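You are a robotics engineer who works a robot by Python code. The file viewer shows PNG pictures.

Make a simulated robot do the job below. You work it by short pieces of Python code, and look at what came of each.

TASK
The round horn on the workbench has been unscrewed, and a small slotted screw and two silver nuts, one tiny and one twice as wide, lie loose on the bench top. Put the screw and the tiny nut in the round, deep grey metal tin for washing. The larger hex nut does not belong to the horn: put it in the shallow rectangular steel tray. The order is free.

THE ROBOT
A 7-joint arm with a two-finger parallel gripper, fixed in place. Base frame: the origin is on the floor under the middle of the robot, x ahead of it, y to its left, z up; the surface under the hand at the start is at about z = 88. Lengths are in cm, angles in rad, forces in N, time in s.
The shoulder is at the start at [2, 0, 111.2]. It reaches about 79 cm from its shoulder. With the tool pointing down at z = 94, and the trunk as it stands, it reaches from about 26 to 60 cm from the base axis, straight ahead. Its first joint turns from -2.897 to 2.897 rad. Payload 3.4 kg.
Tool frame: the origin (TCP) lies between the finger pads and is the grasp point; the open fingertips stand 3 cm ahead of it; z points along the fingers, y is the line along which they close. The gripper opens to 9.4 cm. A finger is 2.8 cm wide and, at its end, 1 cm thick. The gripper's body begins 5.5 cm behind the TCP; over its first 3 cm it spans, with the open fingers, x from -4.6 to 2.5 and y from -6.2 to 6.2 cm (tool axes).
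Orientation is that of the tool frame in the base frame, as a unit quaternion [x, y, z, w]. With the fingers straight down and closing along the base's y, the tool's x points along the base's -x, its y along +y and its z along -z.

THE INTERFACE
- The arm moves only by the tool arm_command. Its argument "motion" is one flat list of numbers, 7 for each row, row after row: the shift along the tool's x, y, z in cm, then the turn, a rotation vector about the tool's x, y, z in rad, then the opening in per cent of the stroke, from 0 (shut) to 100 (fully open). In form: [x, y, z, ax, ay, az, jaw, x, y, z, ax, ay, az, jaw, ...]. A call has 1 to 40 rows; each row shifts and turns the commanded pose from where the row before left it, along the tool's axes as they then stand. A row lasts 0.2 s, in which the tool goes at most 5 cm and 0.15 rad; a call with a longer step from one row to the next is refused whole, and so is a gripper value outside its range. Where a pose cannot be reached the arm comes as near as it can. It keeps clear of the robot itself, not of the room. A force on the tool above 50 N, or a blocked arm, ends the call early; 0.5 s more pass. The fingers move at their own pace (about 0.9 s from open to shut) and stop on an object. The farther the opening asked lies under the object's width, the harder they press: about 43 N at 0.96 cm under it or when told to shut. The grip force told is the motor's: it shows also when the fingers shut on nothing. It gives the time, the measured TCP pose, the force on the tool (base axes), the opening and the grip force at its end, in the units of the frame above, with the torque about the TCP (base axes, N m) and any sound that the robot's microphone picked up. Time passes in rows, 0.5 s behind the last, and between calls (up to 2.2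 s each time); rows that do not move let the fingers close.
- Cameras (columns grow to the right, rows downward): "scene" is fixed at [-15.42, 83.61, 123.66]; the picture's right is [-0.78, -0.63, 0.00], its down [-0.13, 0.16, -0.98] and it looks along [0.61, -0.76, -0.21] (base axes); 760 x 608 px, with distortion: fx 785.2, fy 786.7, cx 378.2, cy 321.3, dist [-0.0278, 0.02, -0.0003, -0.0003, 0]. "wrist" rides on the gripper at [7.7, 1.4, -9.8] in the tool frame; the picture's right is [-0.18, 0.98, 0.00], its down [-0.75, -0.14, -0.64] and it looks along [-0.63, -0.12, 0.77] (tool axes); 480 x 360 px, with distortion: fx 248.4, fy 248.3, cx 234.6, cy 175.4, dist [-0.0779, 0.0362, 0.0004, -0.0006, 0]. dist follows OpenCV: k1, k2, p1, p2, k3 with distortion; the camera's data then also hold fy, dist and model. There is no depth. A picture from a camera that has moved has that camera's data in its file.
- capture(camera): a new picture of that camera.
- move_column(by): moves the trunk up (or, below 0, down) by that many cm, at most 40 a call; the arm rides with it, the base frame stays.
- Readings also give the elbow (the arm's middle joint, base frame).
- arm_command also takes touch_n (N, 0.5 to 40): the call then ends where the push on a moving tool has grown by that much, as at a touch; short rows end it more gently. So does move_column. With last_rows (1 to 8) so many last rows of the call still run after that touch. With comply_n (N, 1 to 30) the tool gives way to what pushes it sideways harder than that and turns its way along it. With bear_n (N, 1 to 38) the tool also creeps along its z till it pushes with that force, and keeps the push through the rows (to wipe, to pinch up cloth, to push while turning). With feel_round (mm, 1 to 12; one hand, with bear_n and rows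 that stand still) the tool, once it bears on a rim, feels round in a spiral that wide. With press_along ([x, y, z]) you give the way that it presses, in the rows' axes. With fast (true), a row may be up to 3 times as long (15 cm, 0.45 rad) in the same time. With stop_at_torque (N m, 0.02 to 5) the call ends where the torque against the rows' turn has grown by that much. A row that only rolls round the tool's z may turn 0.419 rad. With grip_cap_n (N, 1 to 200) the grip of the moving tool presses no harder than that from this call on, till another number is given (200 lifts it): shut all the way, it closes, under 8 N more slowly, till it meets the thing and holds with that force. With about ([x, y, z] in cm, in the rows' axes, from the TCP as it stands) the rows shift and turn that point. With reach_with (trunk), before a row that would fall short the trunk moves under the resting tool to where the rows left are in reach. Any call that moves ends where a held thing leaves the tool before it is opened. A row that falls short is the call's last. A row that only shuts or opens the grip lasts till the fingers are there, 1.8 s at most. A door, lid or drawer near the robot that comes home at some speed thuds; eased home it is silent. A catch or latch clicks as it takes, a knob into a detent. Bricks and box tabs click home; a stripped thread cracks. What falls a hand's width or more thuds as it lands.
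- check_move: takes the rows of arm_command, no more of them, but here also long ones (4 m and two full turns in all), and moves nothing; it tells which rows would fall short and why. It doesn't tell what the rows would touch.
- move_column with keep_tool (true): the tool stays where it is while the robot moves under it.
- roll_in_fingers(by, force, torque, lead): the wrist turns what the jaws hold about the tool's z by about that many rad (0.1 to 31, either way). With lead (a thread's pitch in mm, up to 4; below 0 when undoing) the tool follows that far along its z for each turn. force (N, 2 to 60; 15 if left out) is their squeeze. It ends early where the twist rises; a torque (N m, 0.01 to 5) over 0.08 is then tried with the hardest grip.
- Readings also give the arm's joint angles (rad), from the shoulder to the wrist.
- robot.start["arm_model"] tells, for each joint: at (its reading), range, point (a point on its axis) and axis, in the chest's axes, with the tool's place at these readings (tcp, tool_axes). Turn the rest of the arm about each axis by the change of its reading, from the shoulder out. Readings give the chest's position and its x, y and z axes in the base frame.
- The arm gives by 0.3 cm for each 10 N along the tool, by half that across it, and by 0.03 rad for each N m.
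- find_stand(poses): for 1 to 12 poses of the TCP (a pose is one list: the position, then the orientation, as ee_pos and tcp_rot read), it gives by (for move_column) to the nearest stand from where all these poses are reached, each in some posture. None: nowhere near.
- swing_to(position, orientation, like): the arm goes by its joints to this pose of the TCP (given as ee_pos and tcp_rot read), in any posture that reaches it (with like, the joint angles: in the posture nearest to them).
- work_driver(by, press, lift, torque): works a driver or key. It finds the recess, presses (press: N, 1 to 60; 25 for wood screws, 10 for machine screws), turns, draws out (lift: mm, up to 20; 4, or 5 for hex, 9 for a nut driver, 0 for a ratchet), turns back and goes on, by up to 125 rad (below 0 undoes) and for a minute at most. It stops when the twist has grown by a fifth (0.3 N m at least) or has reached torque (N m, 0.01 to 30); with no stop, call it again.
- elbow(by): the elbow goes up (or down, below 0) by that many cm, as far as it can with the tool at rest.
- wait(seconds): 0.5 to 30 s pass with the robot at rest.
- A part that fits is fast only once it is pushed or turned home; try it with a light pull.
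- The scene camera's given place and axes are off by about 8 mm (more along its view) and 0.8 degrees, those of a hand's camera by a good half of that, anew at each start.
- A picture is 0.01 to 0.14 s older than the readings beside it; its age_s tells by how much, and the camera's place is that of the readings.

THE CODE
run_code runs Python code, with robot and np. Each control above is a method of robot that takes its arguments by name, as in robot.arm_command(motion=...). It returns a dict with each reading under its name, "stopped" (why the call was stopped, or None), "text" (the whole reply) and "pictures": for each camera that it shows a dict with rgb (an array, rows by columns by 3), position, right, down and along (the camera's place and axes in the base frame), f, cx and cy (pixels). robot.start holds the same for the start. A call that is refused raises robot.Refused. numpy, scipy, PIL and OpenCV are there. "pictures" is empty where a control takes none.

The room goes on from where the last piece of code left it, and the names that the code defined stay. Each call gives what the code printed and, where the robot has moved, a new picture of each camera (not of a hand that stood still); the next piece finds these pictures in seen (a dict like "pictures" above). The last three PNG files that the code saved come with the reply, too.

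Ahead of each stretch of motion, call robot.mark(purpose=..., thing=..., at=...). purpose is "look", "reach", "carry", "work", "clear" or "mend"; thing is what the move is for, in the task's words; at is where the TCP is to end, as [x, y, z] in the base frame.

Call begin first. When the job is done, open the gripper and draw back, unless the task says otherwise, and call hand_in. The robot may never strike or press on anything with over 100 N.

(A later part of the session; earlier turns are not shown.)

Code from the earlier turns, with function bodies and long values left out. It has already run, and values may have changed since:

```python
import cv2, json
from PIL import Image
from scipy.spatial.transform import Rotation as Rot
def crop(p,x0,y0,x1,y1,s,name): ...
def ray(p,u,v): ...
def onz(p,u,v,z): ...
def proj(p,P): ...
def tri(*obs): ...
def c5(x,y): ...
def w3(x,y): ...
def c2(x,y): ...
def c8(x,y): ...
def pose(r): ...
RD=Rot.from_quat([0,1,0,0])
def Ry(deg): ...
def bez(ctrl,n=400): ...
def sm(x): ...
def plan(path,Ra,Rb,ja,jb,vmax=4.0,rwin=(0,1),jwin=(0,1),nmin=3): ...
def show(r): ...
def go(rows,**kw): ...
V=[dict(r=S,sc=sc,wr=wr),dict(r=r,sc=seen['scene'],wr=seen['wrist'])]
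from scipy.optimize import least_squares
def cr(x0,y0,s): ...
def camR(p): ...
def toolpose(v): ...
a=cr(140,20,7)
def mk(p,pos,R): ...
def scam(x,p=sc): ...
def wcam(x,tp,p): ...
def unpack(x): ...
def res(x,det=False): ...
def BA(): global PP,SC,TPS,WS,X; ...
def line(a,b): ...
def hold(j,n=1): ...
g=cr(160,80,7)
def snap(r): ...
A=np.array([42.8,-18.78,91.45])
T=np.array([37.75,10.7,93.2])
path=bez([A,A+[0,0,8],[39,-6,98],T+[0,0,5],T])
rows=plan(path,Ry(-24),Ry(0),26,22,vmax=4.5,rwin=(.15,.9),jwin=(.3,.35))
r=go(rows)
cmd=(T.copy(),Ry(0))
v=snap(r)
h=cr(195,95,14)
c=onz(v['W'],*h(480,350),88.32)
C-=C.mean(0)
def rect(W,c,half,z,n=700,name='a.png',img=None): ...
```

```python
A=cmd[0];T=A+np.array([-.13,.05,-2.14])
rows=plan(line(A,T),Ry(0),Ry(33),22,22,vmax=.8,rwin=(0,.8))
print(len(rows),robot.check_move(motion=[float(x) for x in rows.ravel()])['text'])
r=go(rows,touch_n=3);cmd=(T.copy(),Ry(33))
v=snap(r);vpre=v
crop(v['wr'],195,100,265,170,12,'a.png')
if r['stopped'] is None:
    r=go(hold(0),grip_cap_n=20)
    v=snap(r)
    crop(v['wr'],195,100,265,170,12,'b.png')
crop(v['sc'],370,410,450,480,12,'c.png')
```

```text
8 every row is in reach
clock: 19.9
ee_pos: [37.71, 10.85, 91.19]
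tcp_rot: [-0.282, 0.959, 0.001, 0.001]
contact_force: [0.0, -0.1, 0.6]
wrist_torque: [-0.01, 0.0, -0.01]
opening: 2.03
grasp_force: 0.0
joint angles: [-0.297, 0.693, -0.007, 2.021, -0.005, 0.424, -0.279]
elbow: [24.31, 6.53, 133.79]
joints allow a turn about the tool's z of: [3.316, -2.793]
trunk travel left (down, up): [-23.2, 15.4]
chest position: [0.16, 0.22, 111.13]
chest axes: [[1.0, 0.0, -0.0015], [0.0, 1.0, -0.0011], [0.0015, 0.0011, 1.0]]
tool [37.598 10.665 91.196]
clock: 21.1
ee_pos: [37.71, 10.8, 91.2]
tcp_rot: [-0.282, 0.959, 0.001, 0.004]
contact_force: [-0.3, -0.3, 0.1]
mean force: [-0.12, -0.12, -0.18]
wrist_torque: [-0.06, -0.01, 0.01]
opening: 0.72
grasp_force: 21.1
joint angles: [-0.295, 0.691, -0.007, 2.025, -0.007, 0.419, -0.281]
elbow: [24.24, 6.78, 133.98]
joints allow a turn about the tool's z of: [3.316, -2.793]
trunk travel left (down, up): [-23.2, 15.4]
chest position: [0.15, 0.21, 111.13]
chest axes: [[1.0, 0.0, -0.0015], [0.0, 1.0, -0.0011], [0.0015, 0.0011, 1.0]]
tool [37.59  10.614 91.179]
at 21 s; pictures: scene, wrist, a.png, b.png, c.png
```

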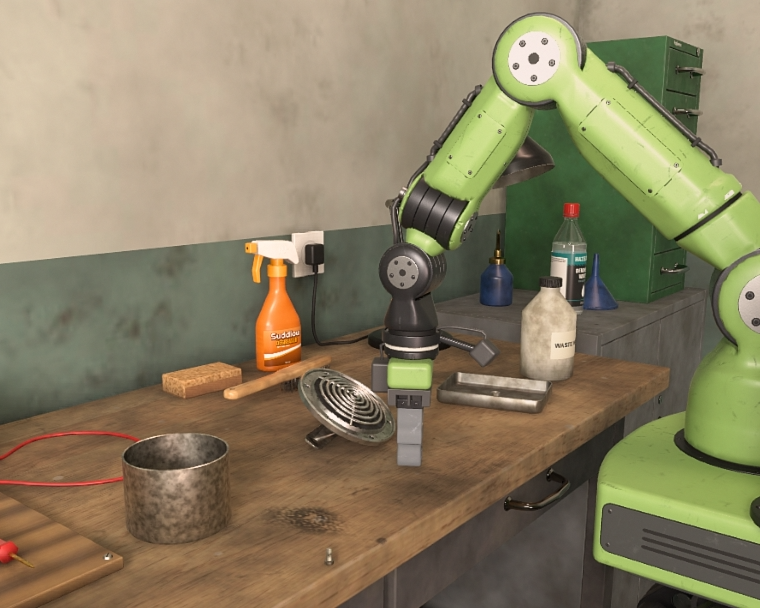

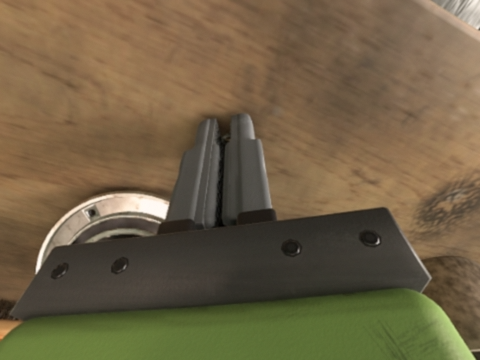

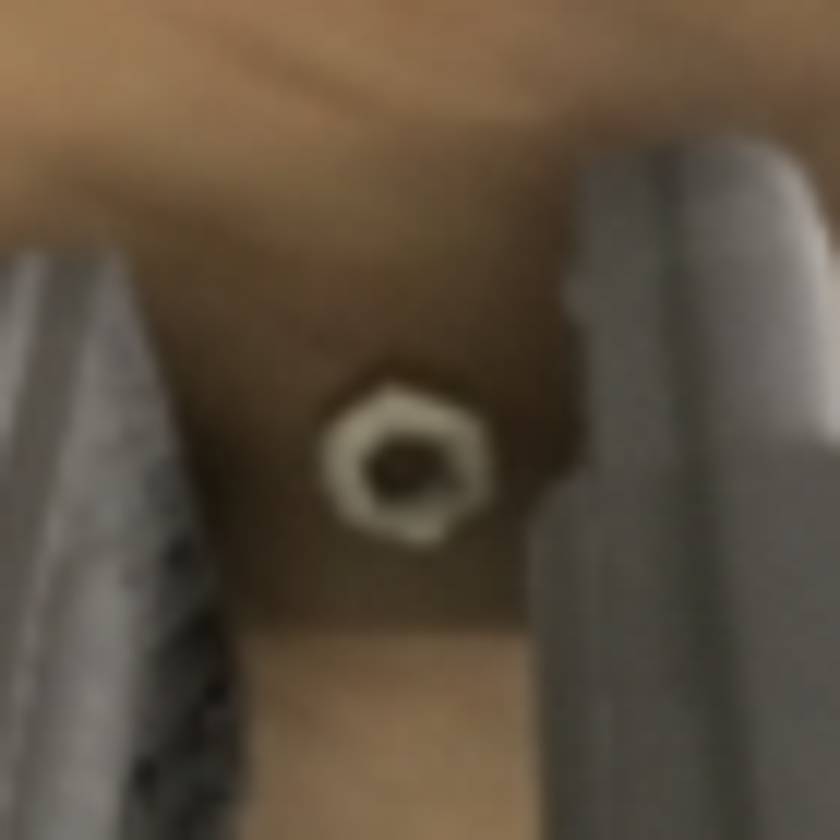

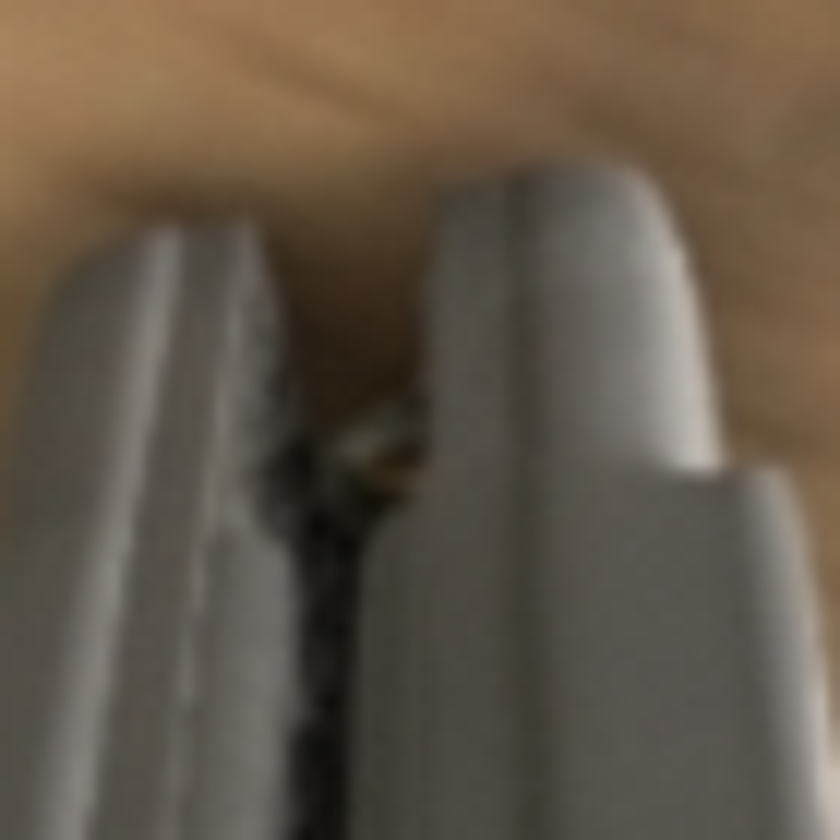

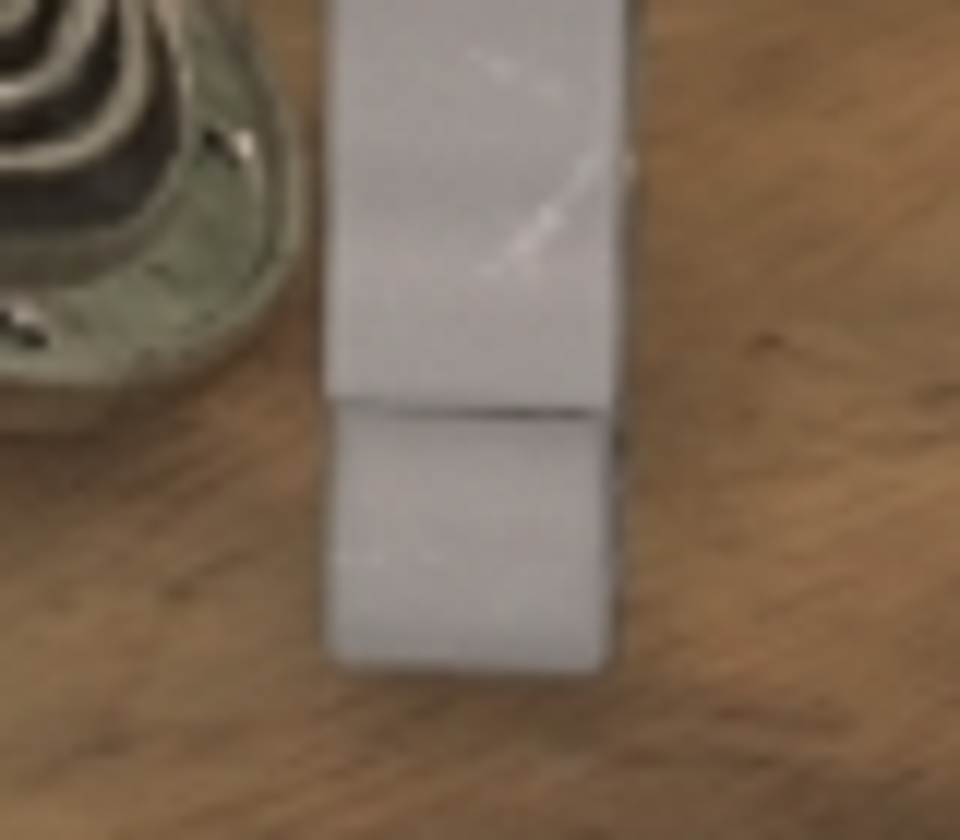

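```python
th=np.linspace(0,2*np.pi,1500)
def circ(c,z): return np.stack([c[0]+c[2]*np.cos(th),c[1]+c[2]*np.sin(th),np.full_like(th,z)],1)
so=[c2(*q) for q in [(244,315),(350,340),(458,293),(355,266),(290,338),(420,325),(280,281),(430,274)]]
wo=[w3(*q) for q in [(822,440),(900,518),(925,346),(850,383),(845,495),(948,511)]]
def rr(c):
    a=proj(SC,circ(c,c[3]));b=proj(WS[0],circ(c,c[3]));bb=proj(SC,circ(c,88.1))
    return [np.linalg.norm(a-q,axis=1).min() for q in so]+[np.linalg.norm(b-q,axis=1).min() for q in wo]+[np.linalg.norm(bb-c2(355,487),axis=1).min()]
o=least_squares(rr,[47,37,5,95.2],diff_step=1e-3);TIN=o.x;print(TIN,o.fun)
def ov(W,x0,y0,x1,y1,s,name,curves):
    im=np.array(Image.fromarray(W['rgb'][y0:y1,x0:x1]).resize(((x1-x0)*s,(y1-y0)*s),Image.BICUBIC))
    for C in curves:
        for q in (proj(W,C)-(x0,y0)+.5)*s-.5: cv2.circle(im,(int(q[0]),int(q[1])),1,(0,255,255),-1)
    Image.fromarray(im).save(name)
cv=[circ(TIN,TIN[3])[::20],circ(TIN,88)[::20]]
ov(SC,110,420,250,555,6,'a.png',cv);ov(WS[0],255,80,355,185,8,'b.png',cv)
def Rl(yaw,lean): return Rot.from_euler('z',yaw,degrees=True)*Rot.from_euler('y',-lean,degrees=True)*RD
def one(A,Ra,B,Rb,j=0): return np.r_[Ra.inv().apply(np.array(B)-A),(Ra.inv()*Rb).as_rotvec(),j]
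for lean in (0,4,8):
  for back in (0,1):
    R=Rl(33,lean);tip=np.array([TIN[0]-.79*back,TIN[1]-.61*back,88.6]);B=tip-R.apply([0,0,3]);H=B+[0,0,9.5]
    print(lean,back,B,robot.check_move(motion=[float(x) for x in np.r_[one(cmd[0],cmd[1],H,R),one(H,R,B,R)]])['text'])
```

```text
[46.669 37.82   5.128 95.562] [0.228 0.041 0.46  0.569 0.308 0.226 0.705 0.537 0.281 0.029 0.609 0.33
 0.913 0.117 0.684]
0 0 [46.669 37.82  91.6  ] would fall short: row 1, 2 (row 1: the arm is stretched; short by 1.1 cm and 0.0 rad; another posture of the arm reaches the last pose; with reach_with the robot looks for a place from which the rows are in reach)
0 1 [45.879 37.21  91.6  ] every row is in reach
4 0 [46.493 37.706 91.593] every row is in reach
4 1 [45.703 37.096 91.593] every row is in reach
8 0 [46.319 37.592 91.571] every row is in reach
8 1 [45.529 36.982 91.571] every row is in reach
at 21 s; pictures: scene, wrist, a.png, b.png
```

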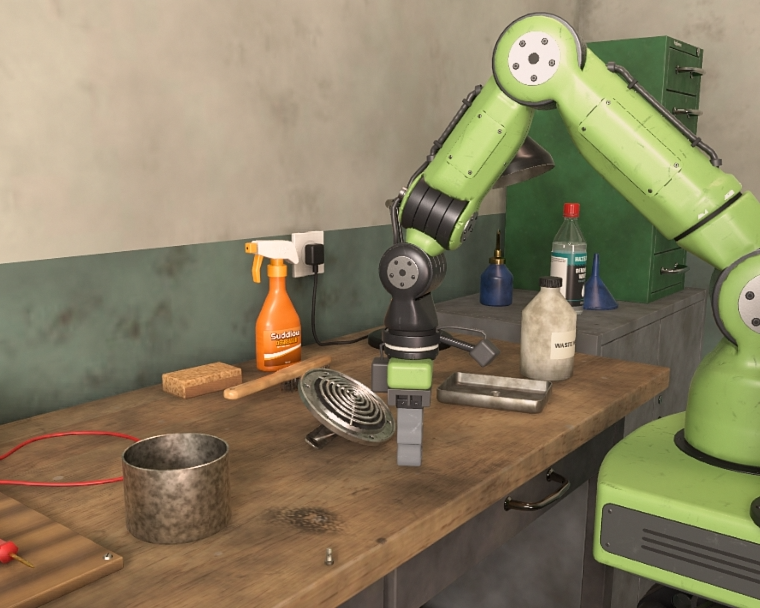

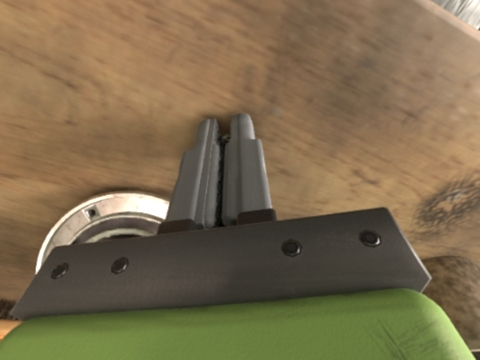

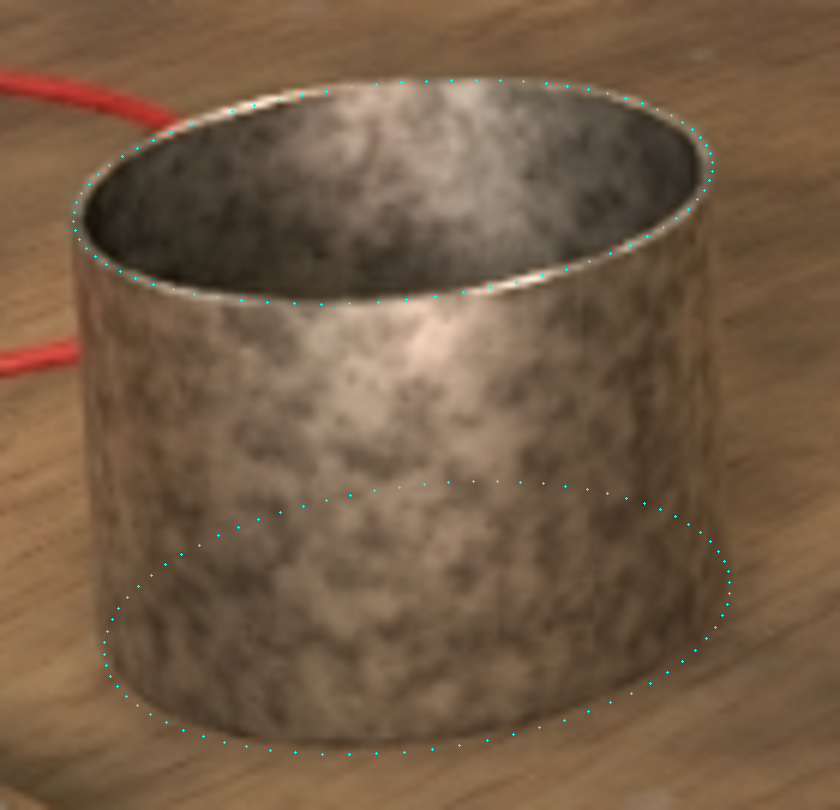

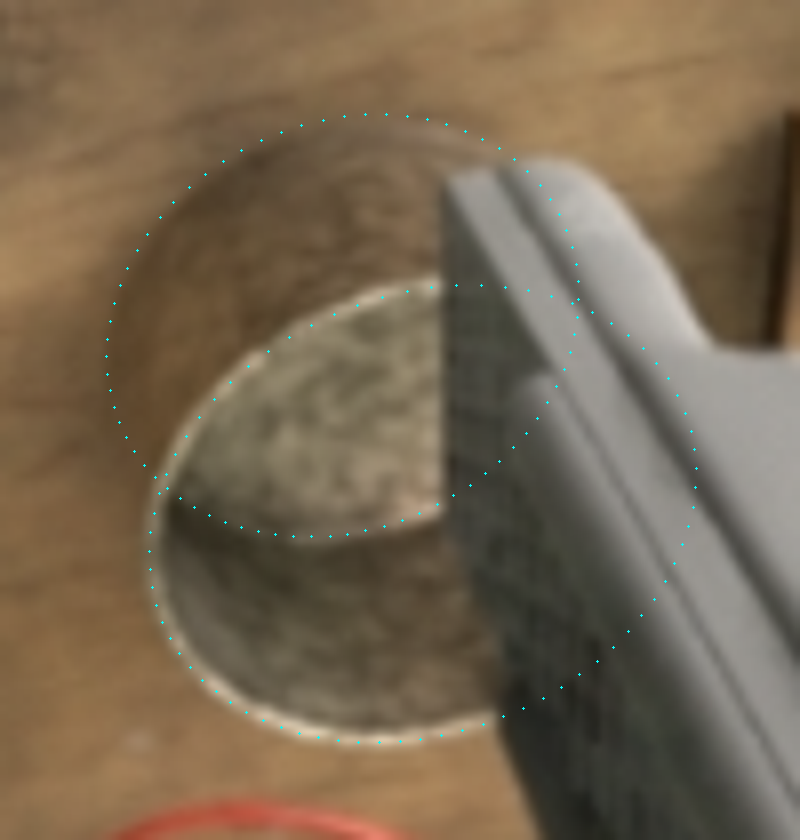

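```python
def box(x0,x1,y0,y1,z0,z1,st=.4):
    g=[np.linspace(a,b,int((b-a)/st)+2) for a,b in((x0,x1),(y0,y1),(z0,z1))]
    return np.stack(np.meshgrid(*g),-1).reshape(-1,3)
def hand(op): 
    w=op/2
    return np.r_[box(-1.4,1.4,-w-1.1,w+1.1,.5,3.6),box(-1.6,1.6,-w-2,w+2,-5.5,.7),box(-4.6,2.5,-6.2,6.2,-6,-5.5),box(5,11,-2,4,-9,-8,.8)]
def sim(A,Ra,rows,sub=4):
    out=[];p=np.array(A,float);R=Ra
    for w in rows:
        for k in range(1,sub+1): out.append((p+R.apply(w[:3])*k/sub,R*Rot.from_rotvec(w[3:6]*k/sub)))
        p,R=out[-1]
    return out
def clear(A,Ra,rows,op):
    H=hand(op);m=[];mh=[]
    for p,R in sim(A,Ra,rows):
        Q=p+R.apply(H);dr=np.abs(np.hypot(Q[:,0]-TIN[0],Q[:,1]-TIN[1])-5.05)
        m.append(np.hypot(dr,np.maximum(0,Q[:,2]-TIN[3])).min()-.1);mh.append(np.linalg.norm(Q-[49,9,92.5],axis=1).min()-6.8)
    return np.array(m),min(mh)
u=np.array([np.cos(np.radians(36)),np.sin(np.radians(36)),0])
RT=Rl(36,8);tip=np.array([TIN[0],TIN[1],89.5])+1.0*u;T=tip-RT.apply([0,0,3])
A=cmd[0]+[0,0,.06];H=T+[0,0,8]-.5*u
path=np.r_[bez([A,A+[0,0,9],[38,22,105],H+[0,0,8.5],H]),line(H,T)[1:]]
rows=plan(path,cmd[1],RT,0,0,vmax=3.4,rwin=(.15,.7))
m,mh=clear(A,cmd[1],rows,.8);print(len(rows),m[3::4],m.min(),mh)
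ck=robot.check_move(motion=[float(x) for x in rows.ravel()])['text'];print(ck)
if m.min()>1.2 and ck.startswith('every'):
    robot.mark(purpose='carry',thing='tiny nut',at=[float(T[0]),float(T[1]),91.5])
    r=go(rows);cmd=(T.copy(),RT);v=snap(r)
    crop(v['wr'],160,80,300,200,7,'a.png');crop(v['sc'],100,370,260,555,5,'b.png')
```

```text
21 [16.078 16.11  16.093 15.936 15.577 15.144 14.697 12.834 10.421  8.21
  6.572  5.951  5.409  4.696  3.562  2.4    1.975  1.757  1.7    1.663
  1.65 ] 1.6504251984241392 -0.8273961777433048
every row is in reach
clock: 25.8
ee_pos: [47.28, 38.1, 92.52]
tcp_rot: [-0.309, 0.948, 0.02, 0.066]
contact_force: [0.0, 0.6, -0.2]
wrist_torque: [-0.02, -0.01, 0.01]
opening: 0.72
grasp_force: 21.7
joint angles: [-0.702, 1.185, 0.058, 0.794, 0.133, 1.019, -0.03]
elbow: [25.65, 20.08, 120.0]
joints allow a turn about the tool's z of: [3.665, -3.84]
trunk travel left (down, up): [-23.2, 15.4]
chest position: [0.14, 0.14, 111.14]
chest axes: [[1.0, 0.0, -0.0017], [0.0, 1.0, -0.0021], [0.0017, 0.0021, 1.0]]
tool [47.301 38.12  92.519]
at 26 s; pictures: scene, wrist, a.png, b.png
```

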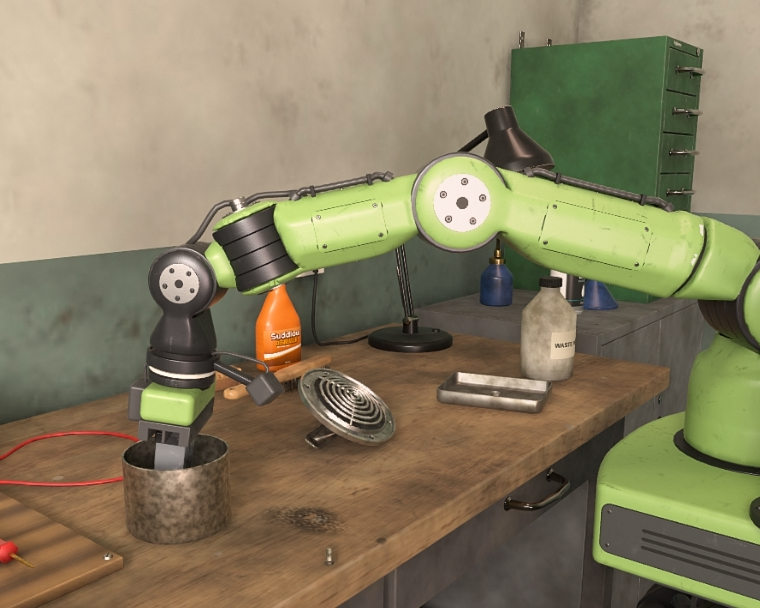

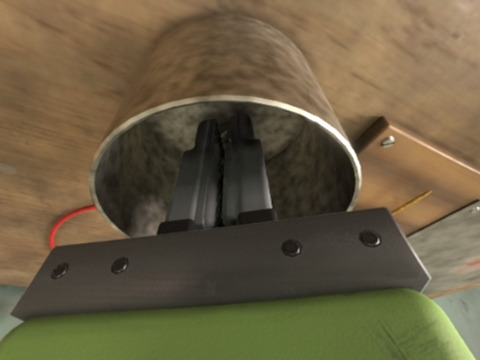

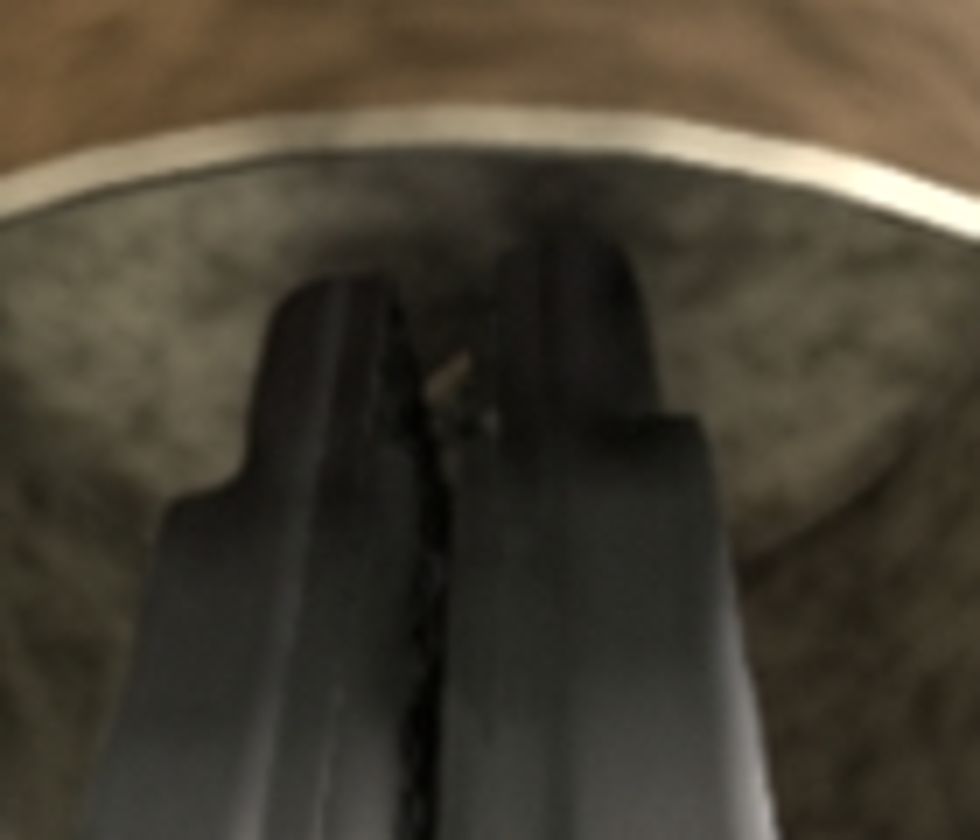

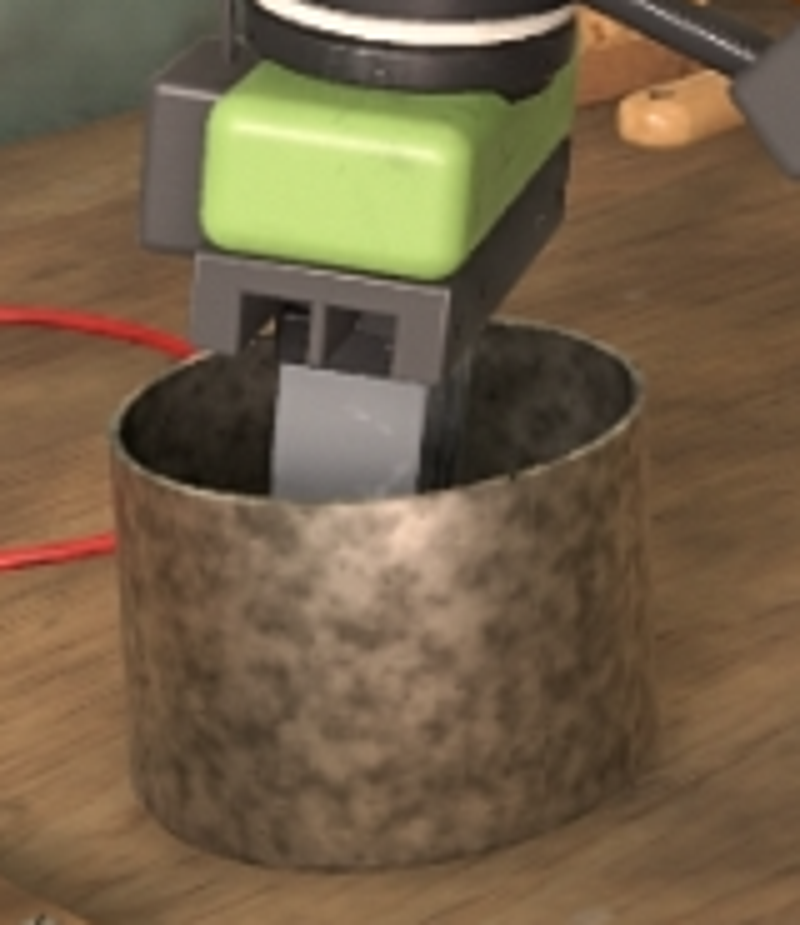

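```python
rows=np.array([np.r_[RT.inv().apply([0,0,-d]),0,0,0,0] for d in (.3,.3,.2,.15)],float)
r=go(rows,touch_n=2.5)
z=cmd[0][2]-.95 if r['stopped'] is None else r['ee_pos'][2]
cmd=(np.r_[cmd[0][:2],z],RT)
robot.mark(purpose='clear',thing='tiny nut',at=[float(x) for x in cmd[0]])
r=go(hold(20))
v=snap(r)
def cropb(p,x0,y0,x1,y1,s,name,g=.55):
    crop(dict(rgb=(255*(p['rgb']/255.)**g).astype(np.uint8)),x0,y0,x1,y1,s,name)
cropb(v['wr'],160,80,300,200,7,'a.png')
# screw: refine from the close view taken at the first grasp
print(onz(WS[2],*w3(384,192),88.25),onz(WS[1],*a(128,112),88.25) if callable(a) else '',PP['screw'])
print('top',tri((WS[2],*w3(363,210)),(SC,*cr(220,480,9)(980,620))))
crop(V[2]['wr'],105,45,150,90,16,'b.png');crop(v['sc'],315,540,345,572,24,'c.png')
```

```text
clock: 26.8
ee_pos: [47.22, 38.21, 91.64]
tcp_rot: [-0.309, 0.948, 0.02, 0.066]
contact_force: [0.2, -1.5, 0.6]
wrist_torque: [0.03, -0.02, -0.02]
opening: 0.72
grasp_force: 21.2
joint angles: [-0.702, 1.204, 0.059, 0.787, 0.131, 1.005, -0.028]
elbow: [25.78, 20.31, 119.45]
joints allow a turn about the tool's z of: [3.665, -3.84]
trunk travel left (down, up): [-23.2, 15.4]
chest position: [0.14, 0.14, 111.14]
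chest axes: [[1.0, 0.0, -0.0017], [0.0, 1.0, -0.0021], [0.0017, 0.0021, 1.0]]
clock: 27.6
ee_pos: [47.18, 38.26, 91.57]
tcp_rot: [-0.309, 0.948, 0.02, 0.066]
contact_force: [0.3, 0.2, 0.7]
mean force: [0.18, 0.05, 0.09]
wrist_torque: [0.0, 0.0, 0.0]
opening: 1.92
grasp_force: 0.0
joint angles: [-0.703, 1.206, 0.059, 0.785, 0.131, 1.007, -0.028]
elbow: [25.78, 20.31, 119.45]
joints allow a turn about the tool's z of: [3.665, -3.84]
trunk travel left (down, up): [-23.2, 15.4]
chest position: [0.14, 0.14, 111.14]
chest axes: [[1.0, 0.0, -0.0017], [0.0, 1.0, -0.0021], [0.0017, 0.0021, 1.0]]
tool [47.151 38.1   91.569]
[29.216 34.649 88.25 ] [29.232 34.627 88.25 ] [29.231 34.643 88.185]
top (array([29.203, 34.772, 89.463]), [np.float64(0.017435720380092275), np.float64(0.01743572038009992)])
at 28 s; pictures: scene, wrist, a.png, b.png, c.png
```

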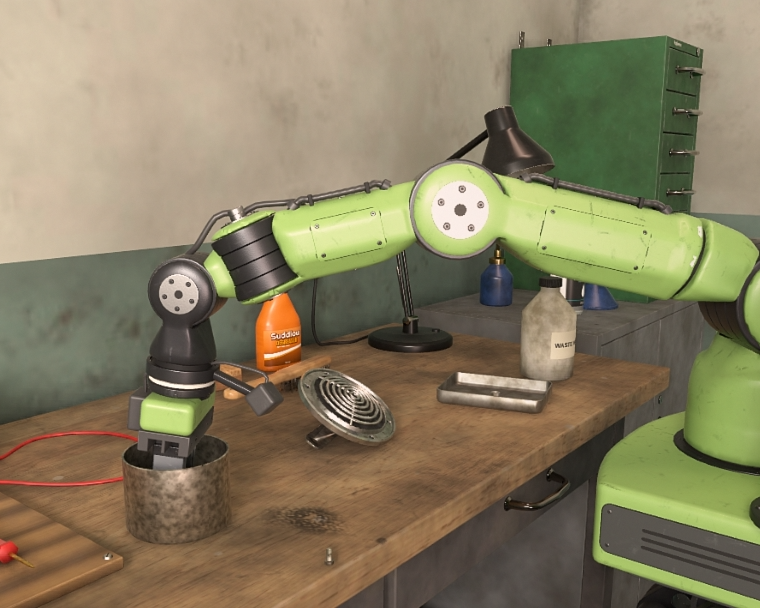

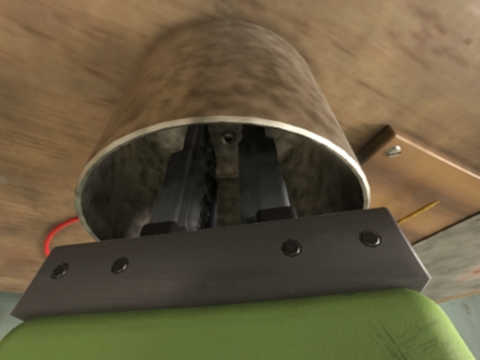

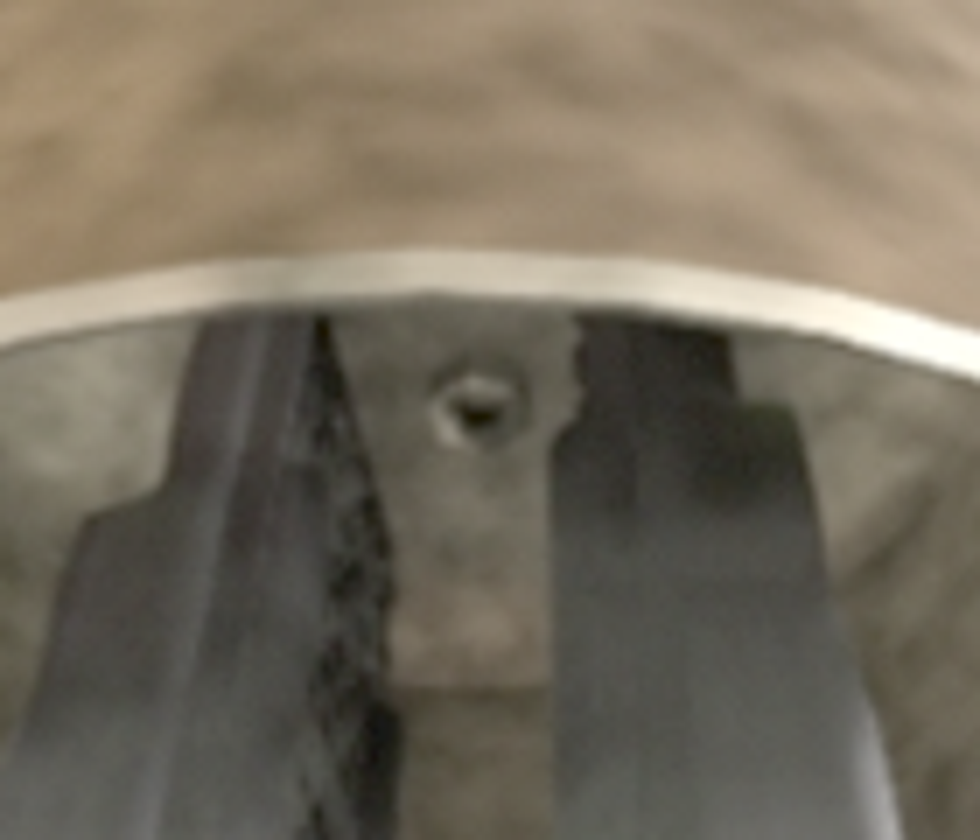

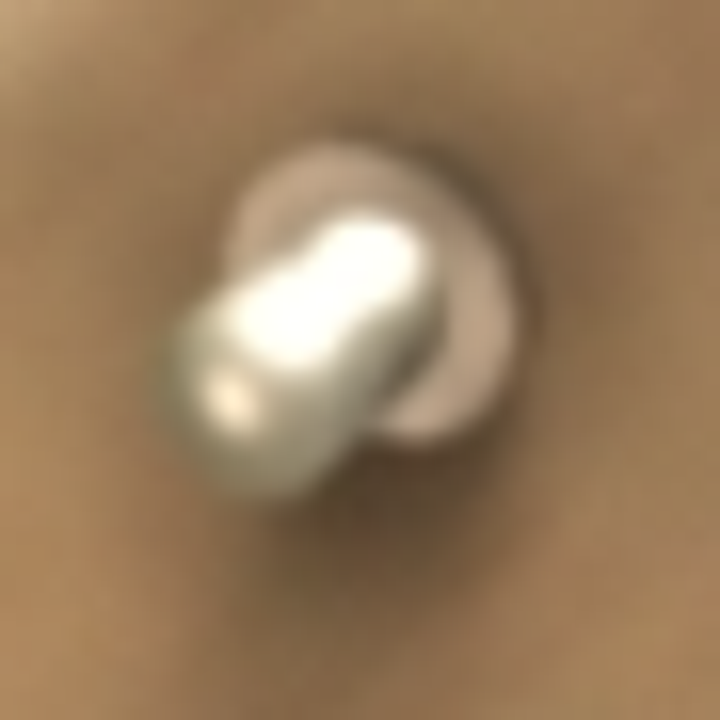

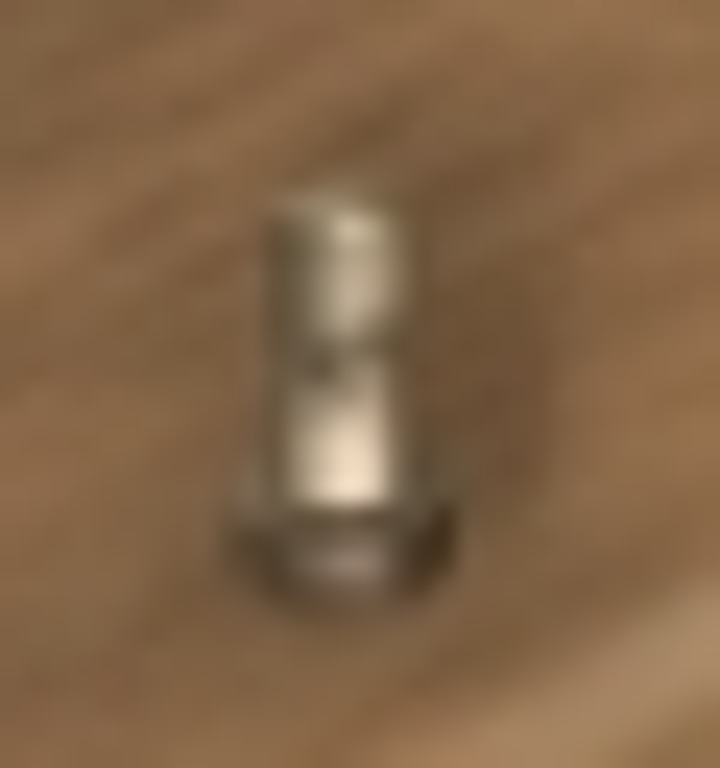

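```python
NUT=onz(v['W'],*g(478,408),88.6);print('nut in tin',NUT)
A=cmd[0];T=np.array([29.22,34.68,93.6]);H=A+[0,0,8.5]-.7*u;RS=Ry(36)
path=np.r_[line(A,H)[:-1],bez([H,H+[0,0,5.5],T+[0,0,13.5],T])]
rows=plan(path,RT,RS,20,20,vmax=3.4,rwin=(.35,.85))
m,mh=clear(A,RT,rows,1.9);print(len(rows),m[3::4],m.min(),mh)
ck=robot.check_move(motion=[float(x) for x in rows.ravel()])['text'];print(ck)
if m.min()>0.9 and ck.startswith('every'):
    robot.mark(purpose='reach',thing='small slotted screw',at=[29.22,34.68,91.5])
    r=go(rows);cmd=(T.copy(),RS);v=snap(r)
    ov(v['W'],195,95,265,165,14,'a.png',[v['tp'][0]+v['tp'][1].apply(circ([0,0,.43],v['tp'][0][2]-88.33)[::30]),v['tp'][0]+v['tp'][1].apply(circ([0,0,.25],v['tp'][0][2]-89.5)[::30])]);crop(v['sc'],290,500,370,580,11,'b.png')
```

```text
nut in tin [47.531 38.328 88.6  ]
16 [1.25  1.303 1.383 1.676 2.26  3.276 4.138 4.864 5.283 6.524 8.022 9.227
 8.914 7.979 7.413 7.224] 1.0527976903785803 15.848126284017688
every row is in reach
clock: 31.1
ee_pos: [29.35, 34.74, 93.5]
tcp_rot: [-0.31, 0.951, 0.002, 0.0]
contact_force: [-0.2, -0.2, -0.4]
wrist_torque: [-0.01, 0.0, -0.03]
opening: 1.92
grasp_force: 0.1
joint angles: [-0.789, 0.78, 0.222, 1.677, 0.199, 0.684, 0.192]
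elbow: [19.38, 18.54, 131.86]
joints allow a turn about the tool's z of: [3.142, -3.491]
trunk travel left (down, up): [-23.2, 15.4]
chest position: [0.09, 0.14, 111.14]
chest axes: [[1.0, 0.0, -0.0013], [0.0, 1.0, -0.0021], [0.0013, 0.0021, 1.0]]
tool [29.295 34.651 93.6  ]
at 31 s; pictures: scene, wrist, a.png, b.png
```

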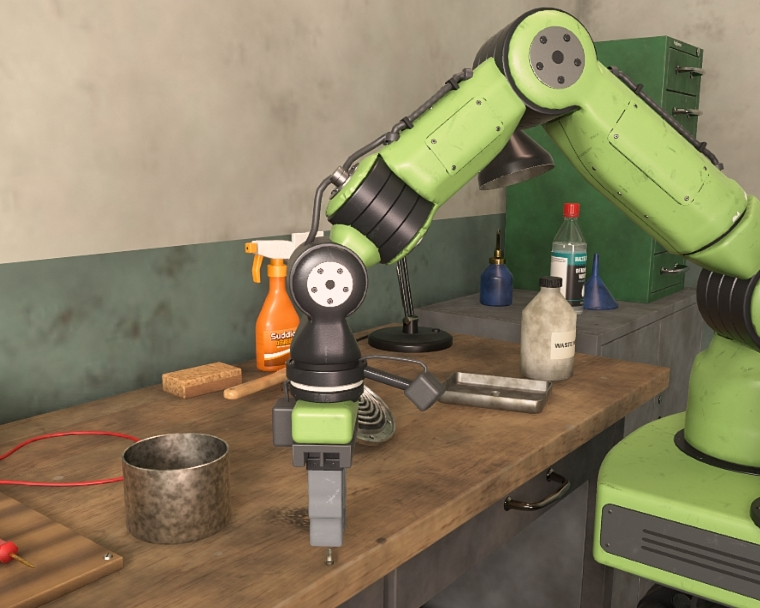

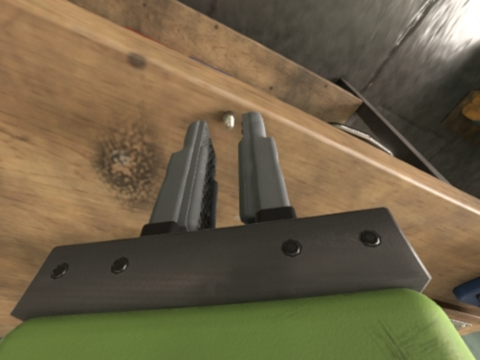

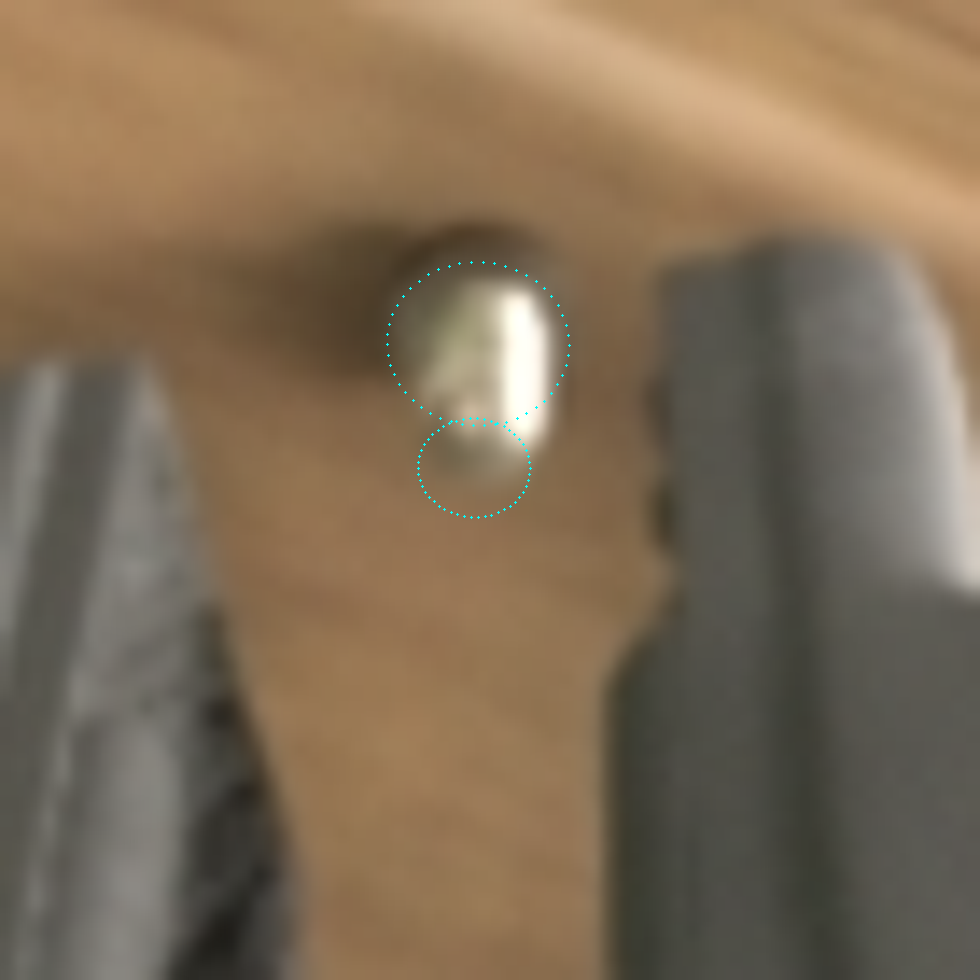

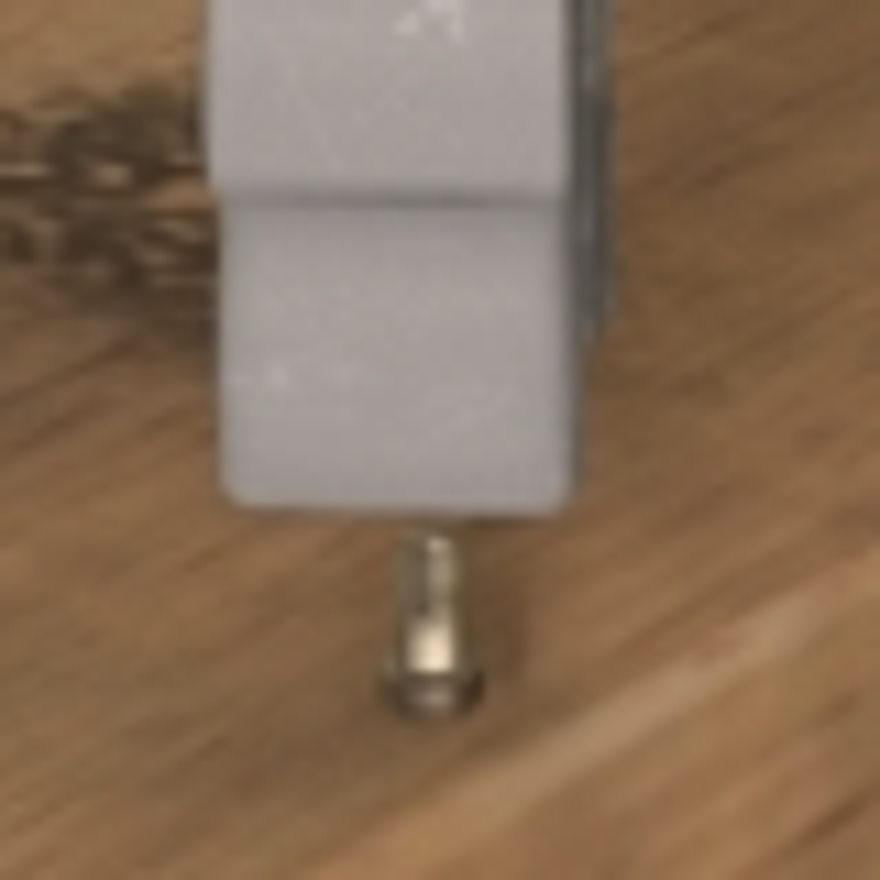

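```python
A=cmd[0];T=A+RS.apply([.14,.02,2.1])
rows=plan(line(A,T),RS,RS,20,20,vmax=.8)
r=go(rows,touch_n=3);cmd=(T.copy(),RS)
v=snap(r)
cropb(v['wr'],195,100,265,170,12,'a.png',.75)
if r['stopped'] is None:
    r=go(hold(0),grip_cap_n=20)
    v=snap(r)
    cropb(v['wr'],195,100,265,170,12,'b.png',.75)
crop(v['sc'],290,500,370,580,11,'c.png')
```

```text
clock: 32.5
ee_pos: [29.23, 34.7, 91.5]
tcp_rot: [-0.31, 0.951, 0.002, 0.0]
contact_force: [-0.2, 0.0, -0.1]
wrist_torque: [-0.02, -0.03, 0.02]
opening: 1.92
grasp_force: 0.1
joint angles: [-0.791, 0.824, 0.22, 1.689, 0.197, 0.627, 0.194]
elbow: [19.93, 19.17, 130.76]
joints allow a turn about the tool's z of: [3.142, -3.491]
trunk travel left (down, up): [-23.2, 15.4]
chest position: [0.09, 0.14, 111.14]
chest axes: [[1.0, 0.0, -0.0013], [0.0, 1.0, -0.002], [0.0013, 0.002, 1.0]]
tool [29.133 34.54  91.319]
clock: 34.3
ee_pos: [29.08, 34.57, 91.52]
tcp_rot: [-0.31, 0.951, 0.003, 0.002]
contact_force: [0.7, -0.2, -0.7]
mean force: [-0.01, 0.25, 0.04]
wrist_torque: [-0.03, -0.01, -0.02]
opening: 0.37
grasp_force: 21.8
joint angles: [-0.791, 0.82, 0.22, 1.696, 0.197, 0.621, 0.195]
elbow: [19.66, 18.81, 130.83]
joints allow a turn about the tool's z of: [3.142, -3.491]
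trunk travel left (down, up): [-23.2, 15.4]
chest position: [0.11, 0.23, 111.14]
chest axes: [[1.0, 0.0, -0.0012], [0.0, 1.0, -0.002], [0.0012, 0.002, 1.0]]
tool [29.093 34.578 91.536]
at 34 s; pictures: scene, wrist, a.png, b.png, c.png
```

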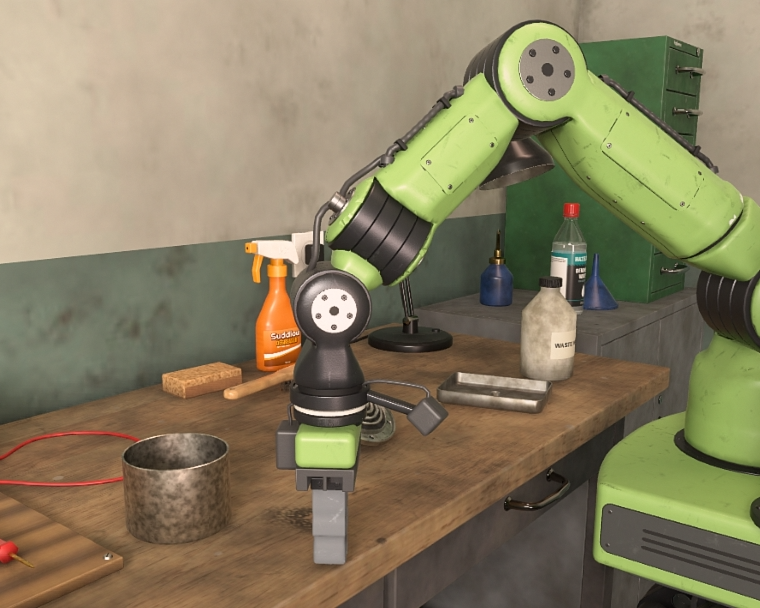

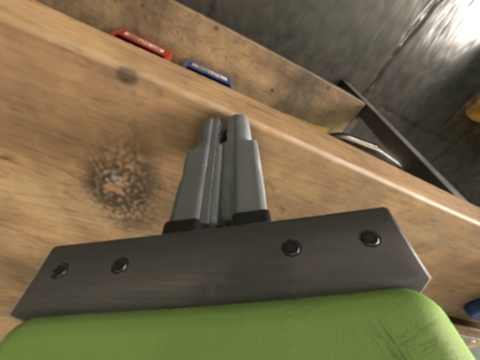

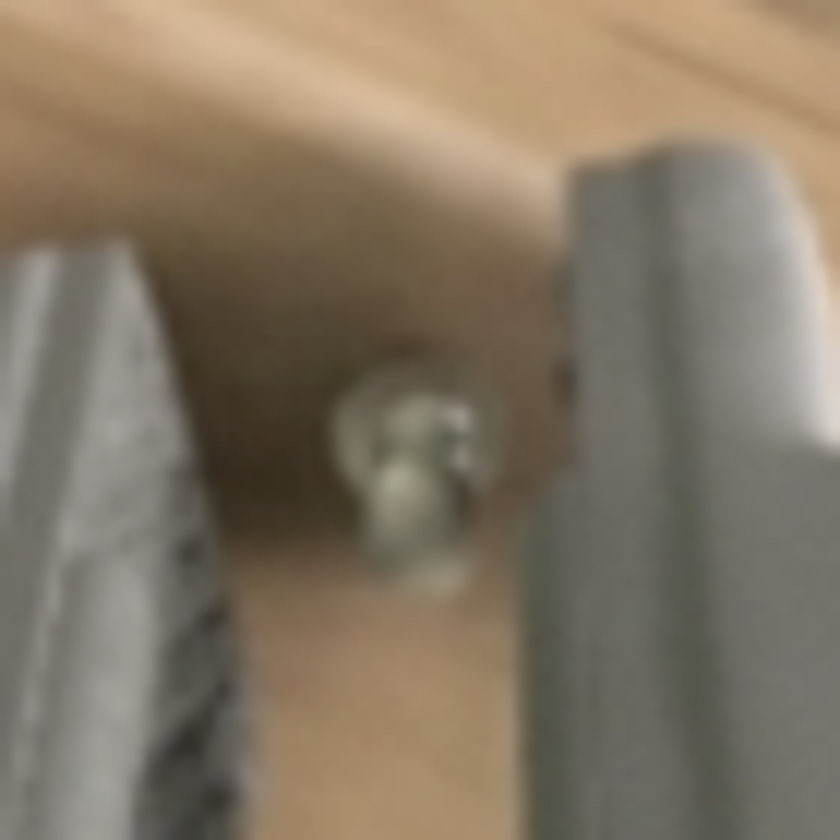

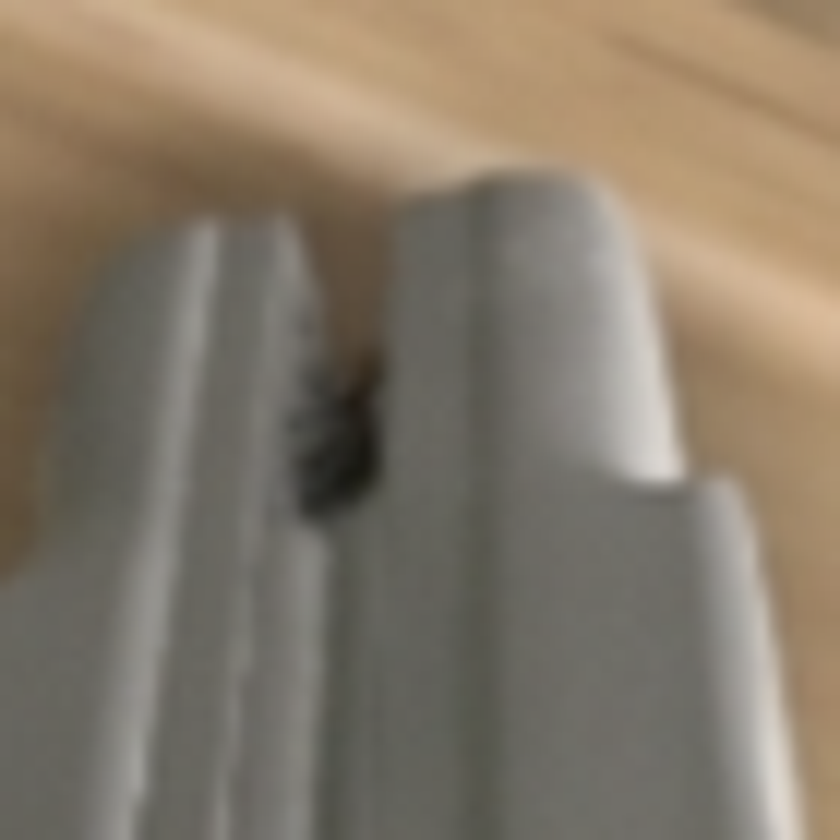

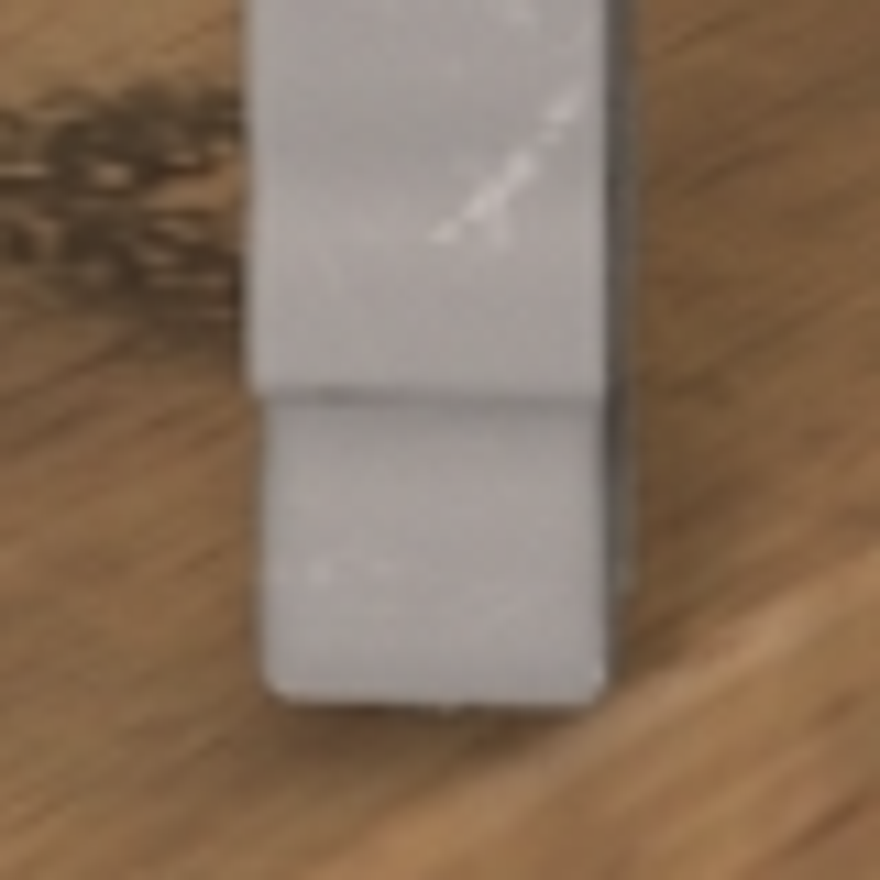

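```python
RT2=Rl(36,3);tip=np.array([TIN[0],TIN[1],89.7])-0.9*u;T=tip-RT2.apply([0,0,3])
A=cmd[0];H=T+[0,0,7.8]
path=np.r_[bez([A,A+[0,0,15],H+[0,0,6.5],H]),line(H,T)[1:]]
rows=plan(path,RS,RT2,0,0,vmax=3.3,rwin=(.2,.6))
m,mh=clear(A,RS,rows,.5);print(len(rows),m[3::4],m.min(),mh)
ck=robot.check_move(motion=[float(x) for x in rows.ravel()])['text'];print(ck)
if m.min()>1.1 and ck.startswith('every'):
    robot.mark(purpose='carry',thing='small slotted screw',at=[float(T[0]),float(T[1]),91.8])
    r=go(rows);cmd=(T.copy(),RT2);v=snap(r)
    cropb(v['wr'],160,80,300,200,7,'a.png');crop(v['sc'],100,370,360,590,4,'b.png')
```

```text
16 [6.7   7.028 7.706 8.782 8.88  7.377 6.025 5.284 5.086 4.031 2.739 2.26
 1.482 1.413 1.373 1.357] 1.357448056676049 15.52330425663812
every row is in reach
clock: 38.0
ee_pos: [45.81, 37.3, 92.7]
tcp_rot: [-0.31, 0.95, 0.008, 0.025]
contact_force: [-0.2, -0.4, -1.2]
wrist_torque: [0.01, 0.0, 0.01]
opening: 0.37
grasp_force: 21.9
joint angles: [-0.705, 1.187, 0.052, 0.778, 0.126, 1.117, -0.023]
elbow: [25.31, 20.4, 120.07]
joints allow a turn about the tool's z of: [3.665, -3.665]
trunk travel left (down, up): [-23.2, 15.4]
chest position: [0.2, 0.2, 111.26]
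chest axes: [[1.0, 0.0, -0.0018], [0.0, 1.0, -0.0021], [0.0018, 0.0021, 1.0]]
tool [45.831 37.245 92.653]
at 38 s; pictures: scene, wrist, a.png, b.png
```

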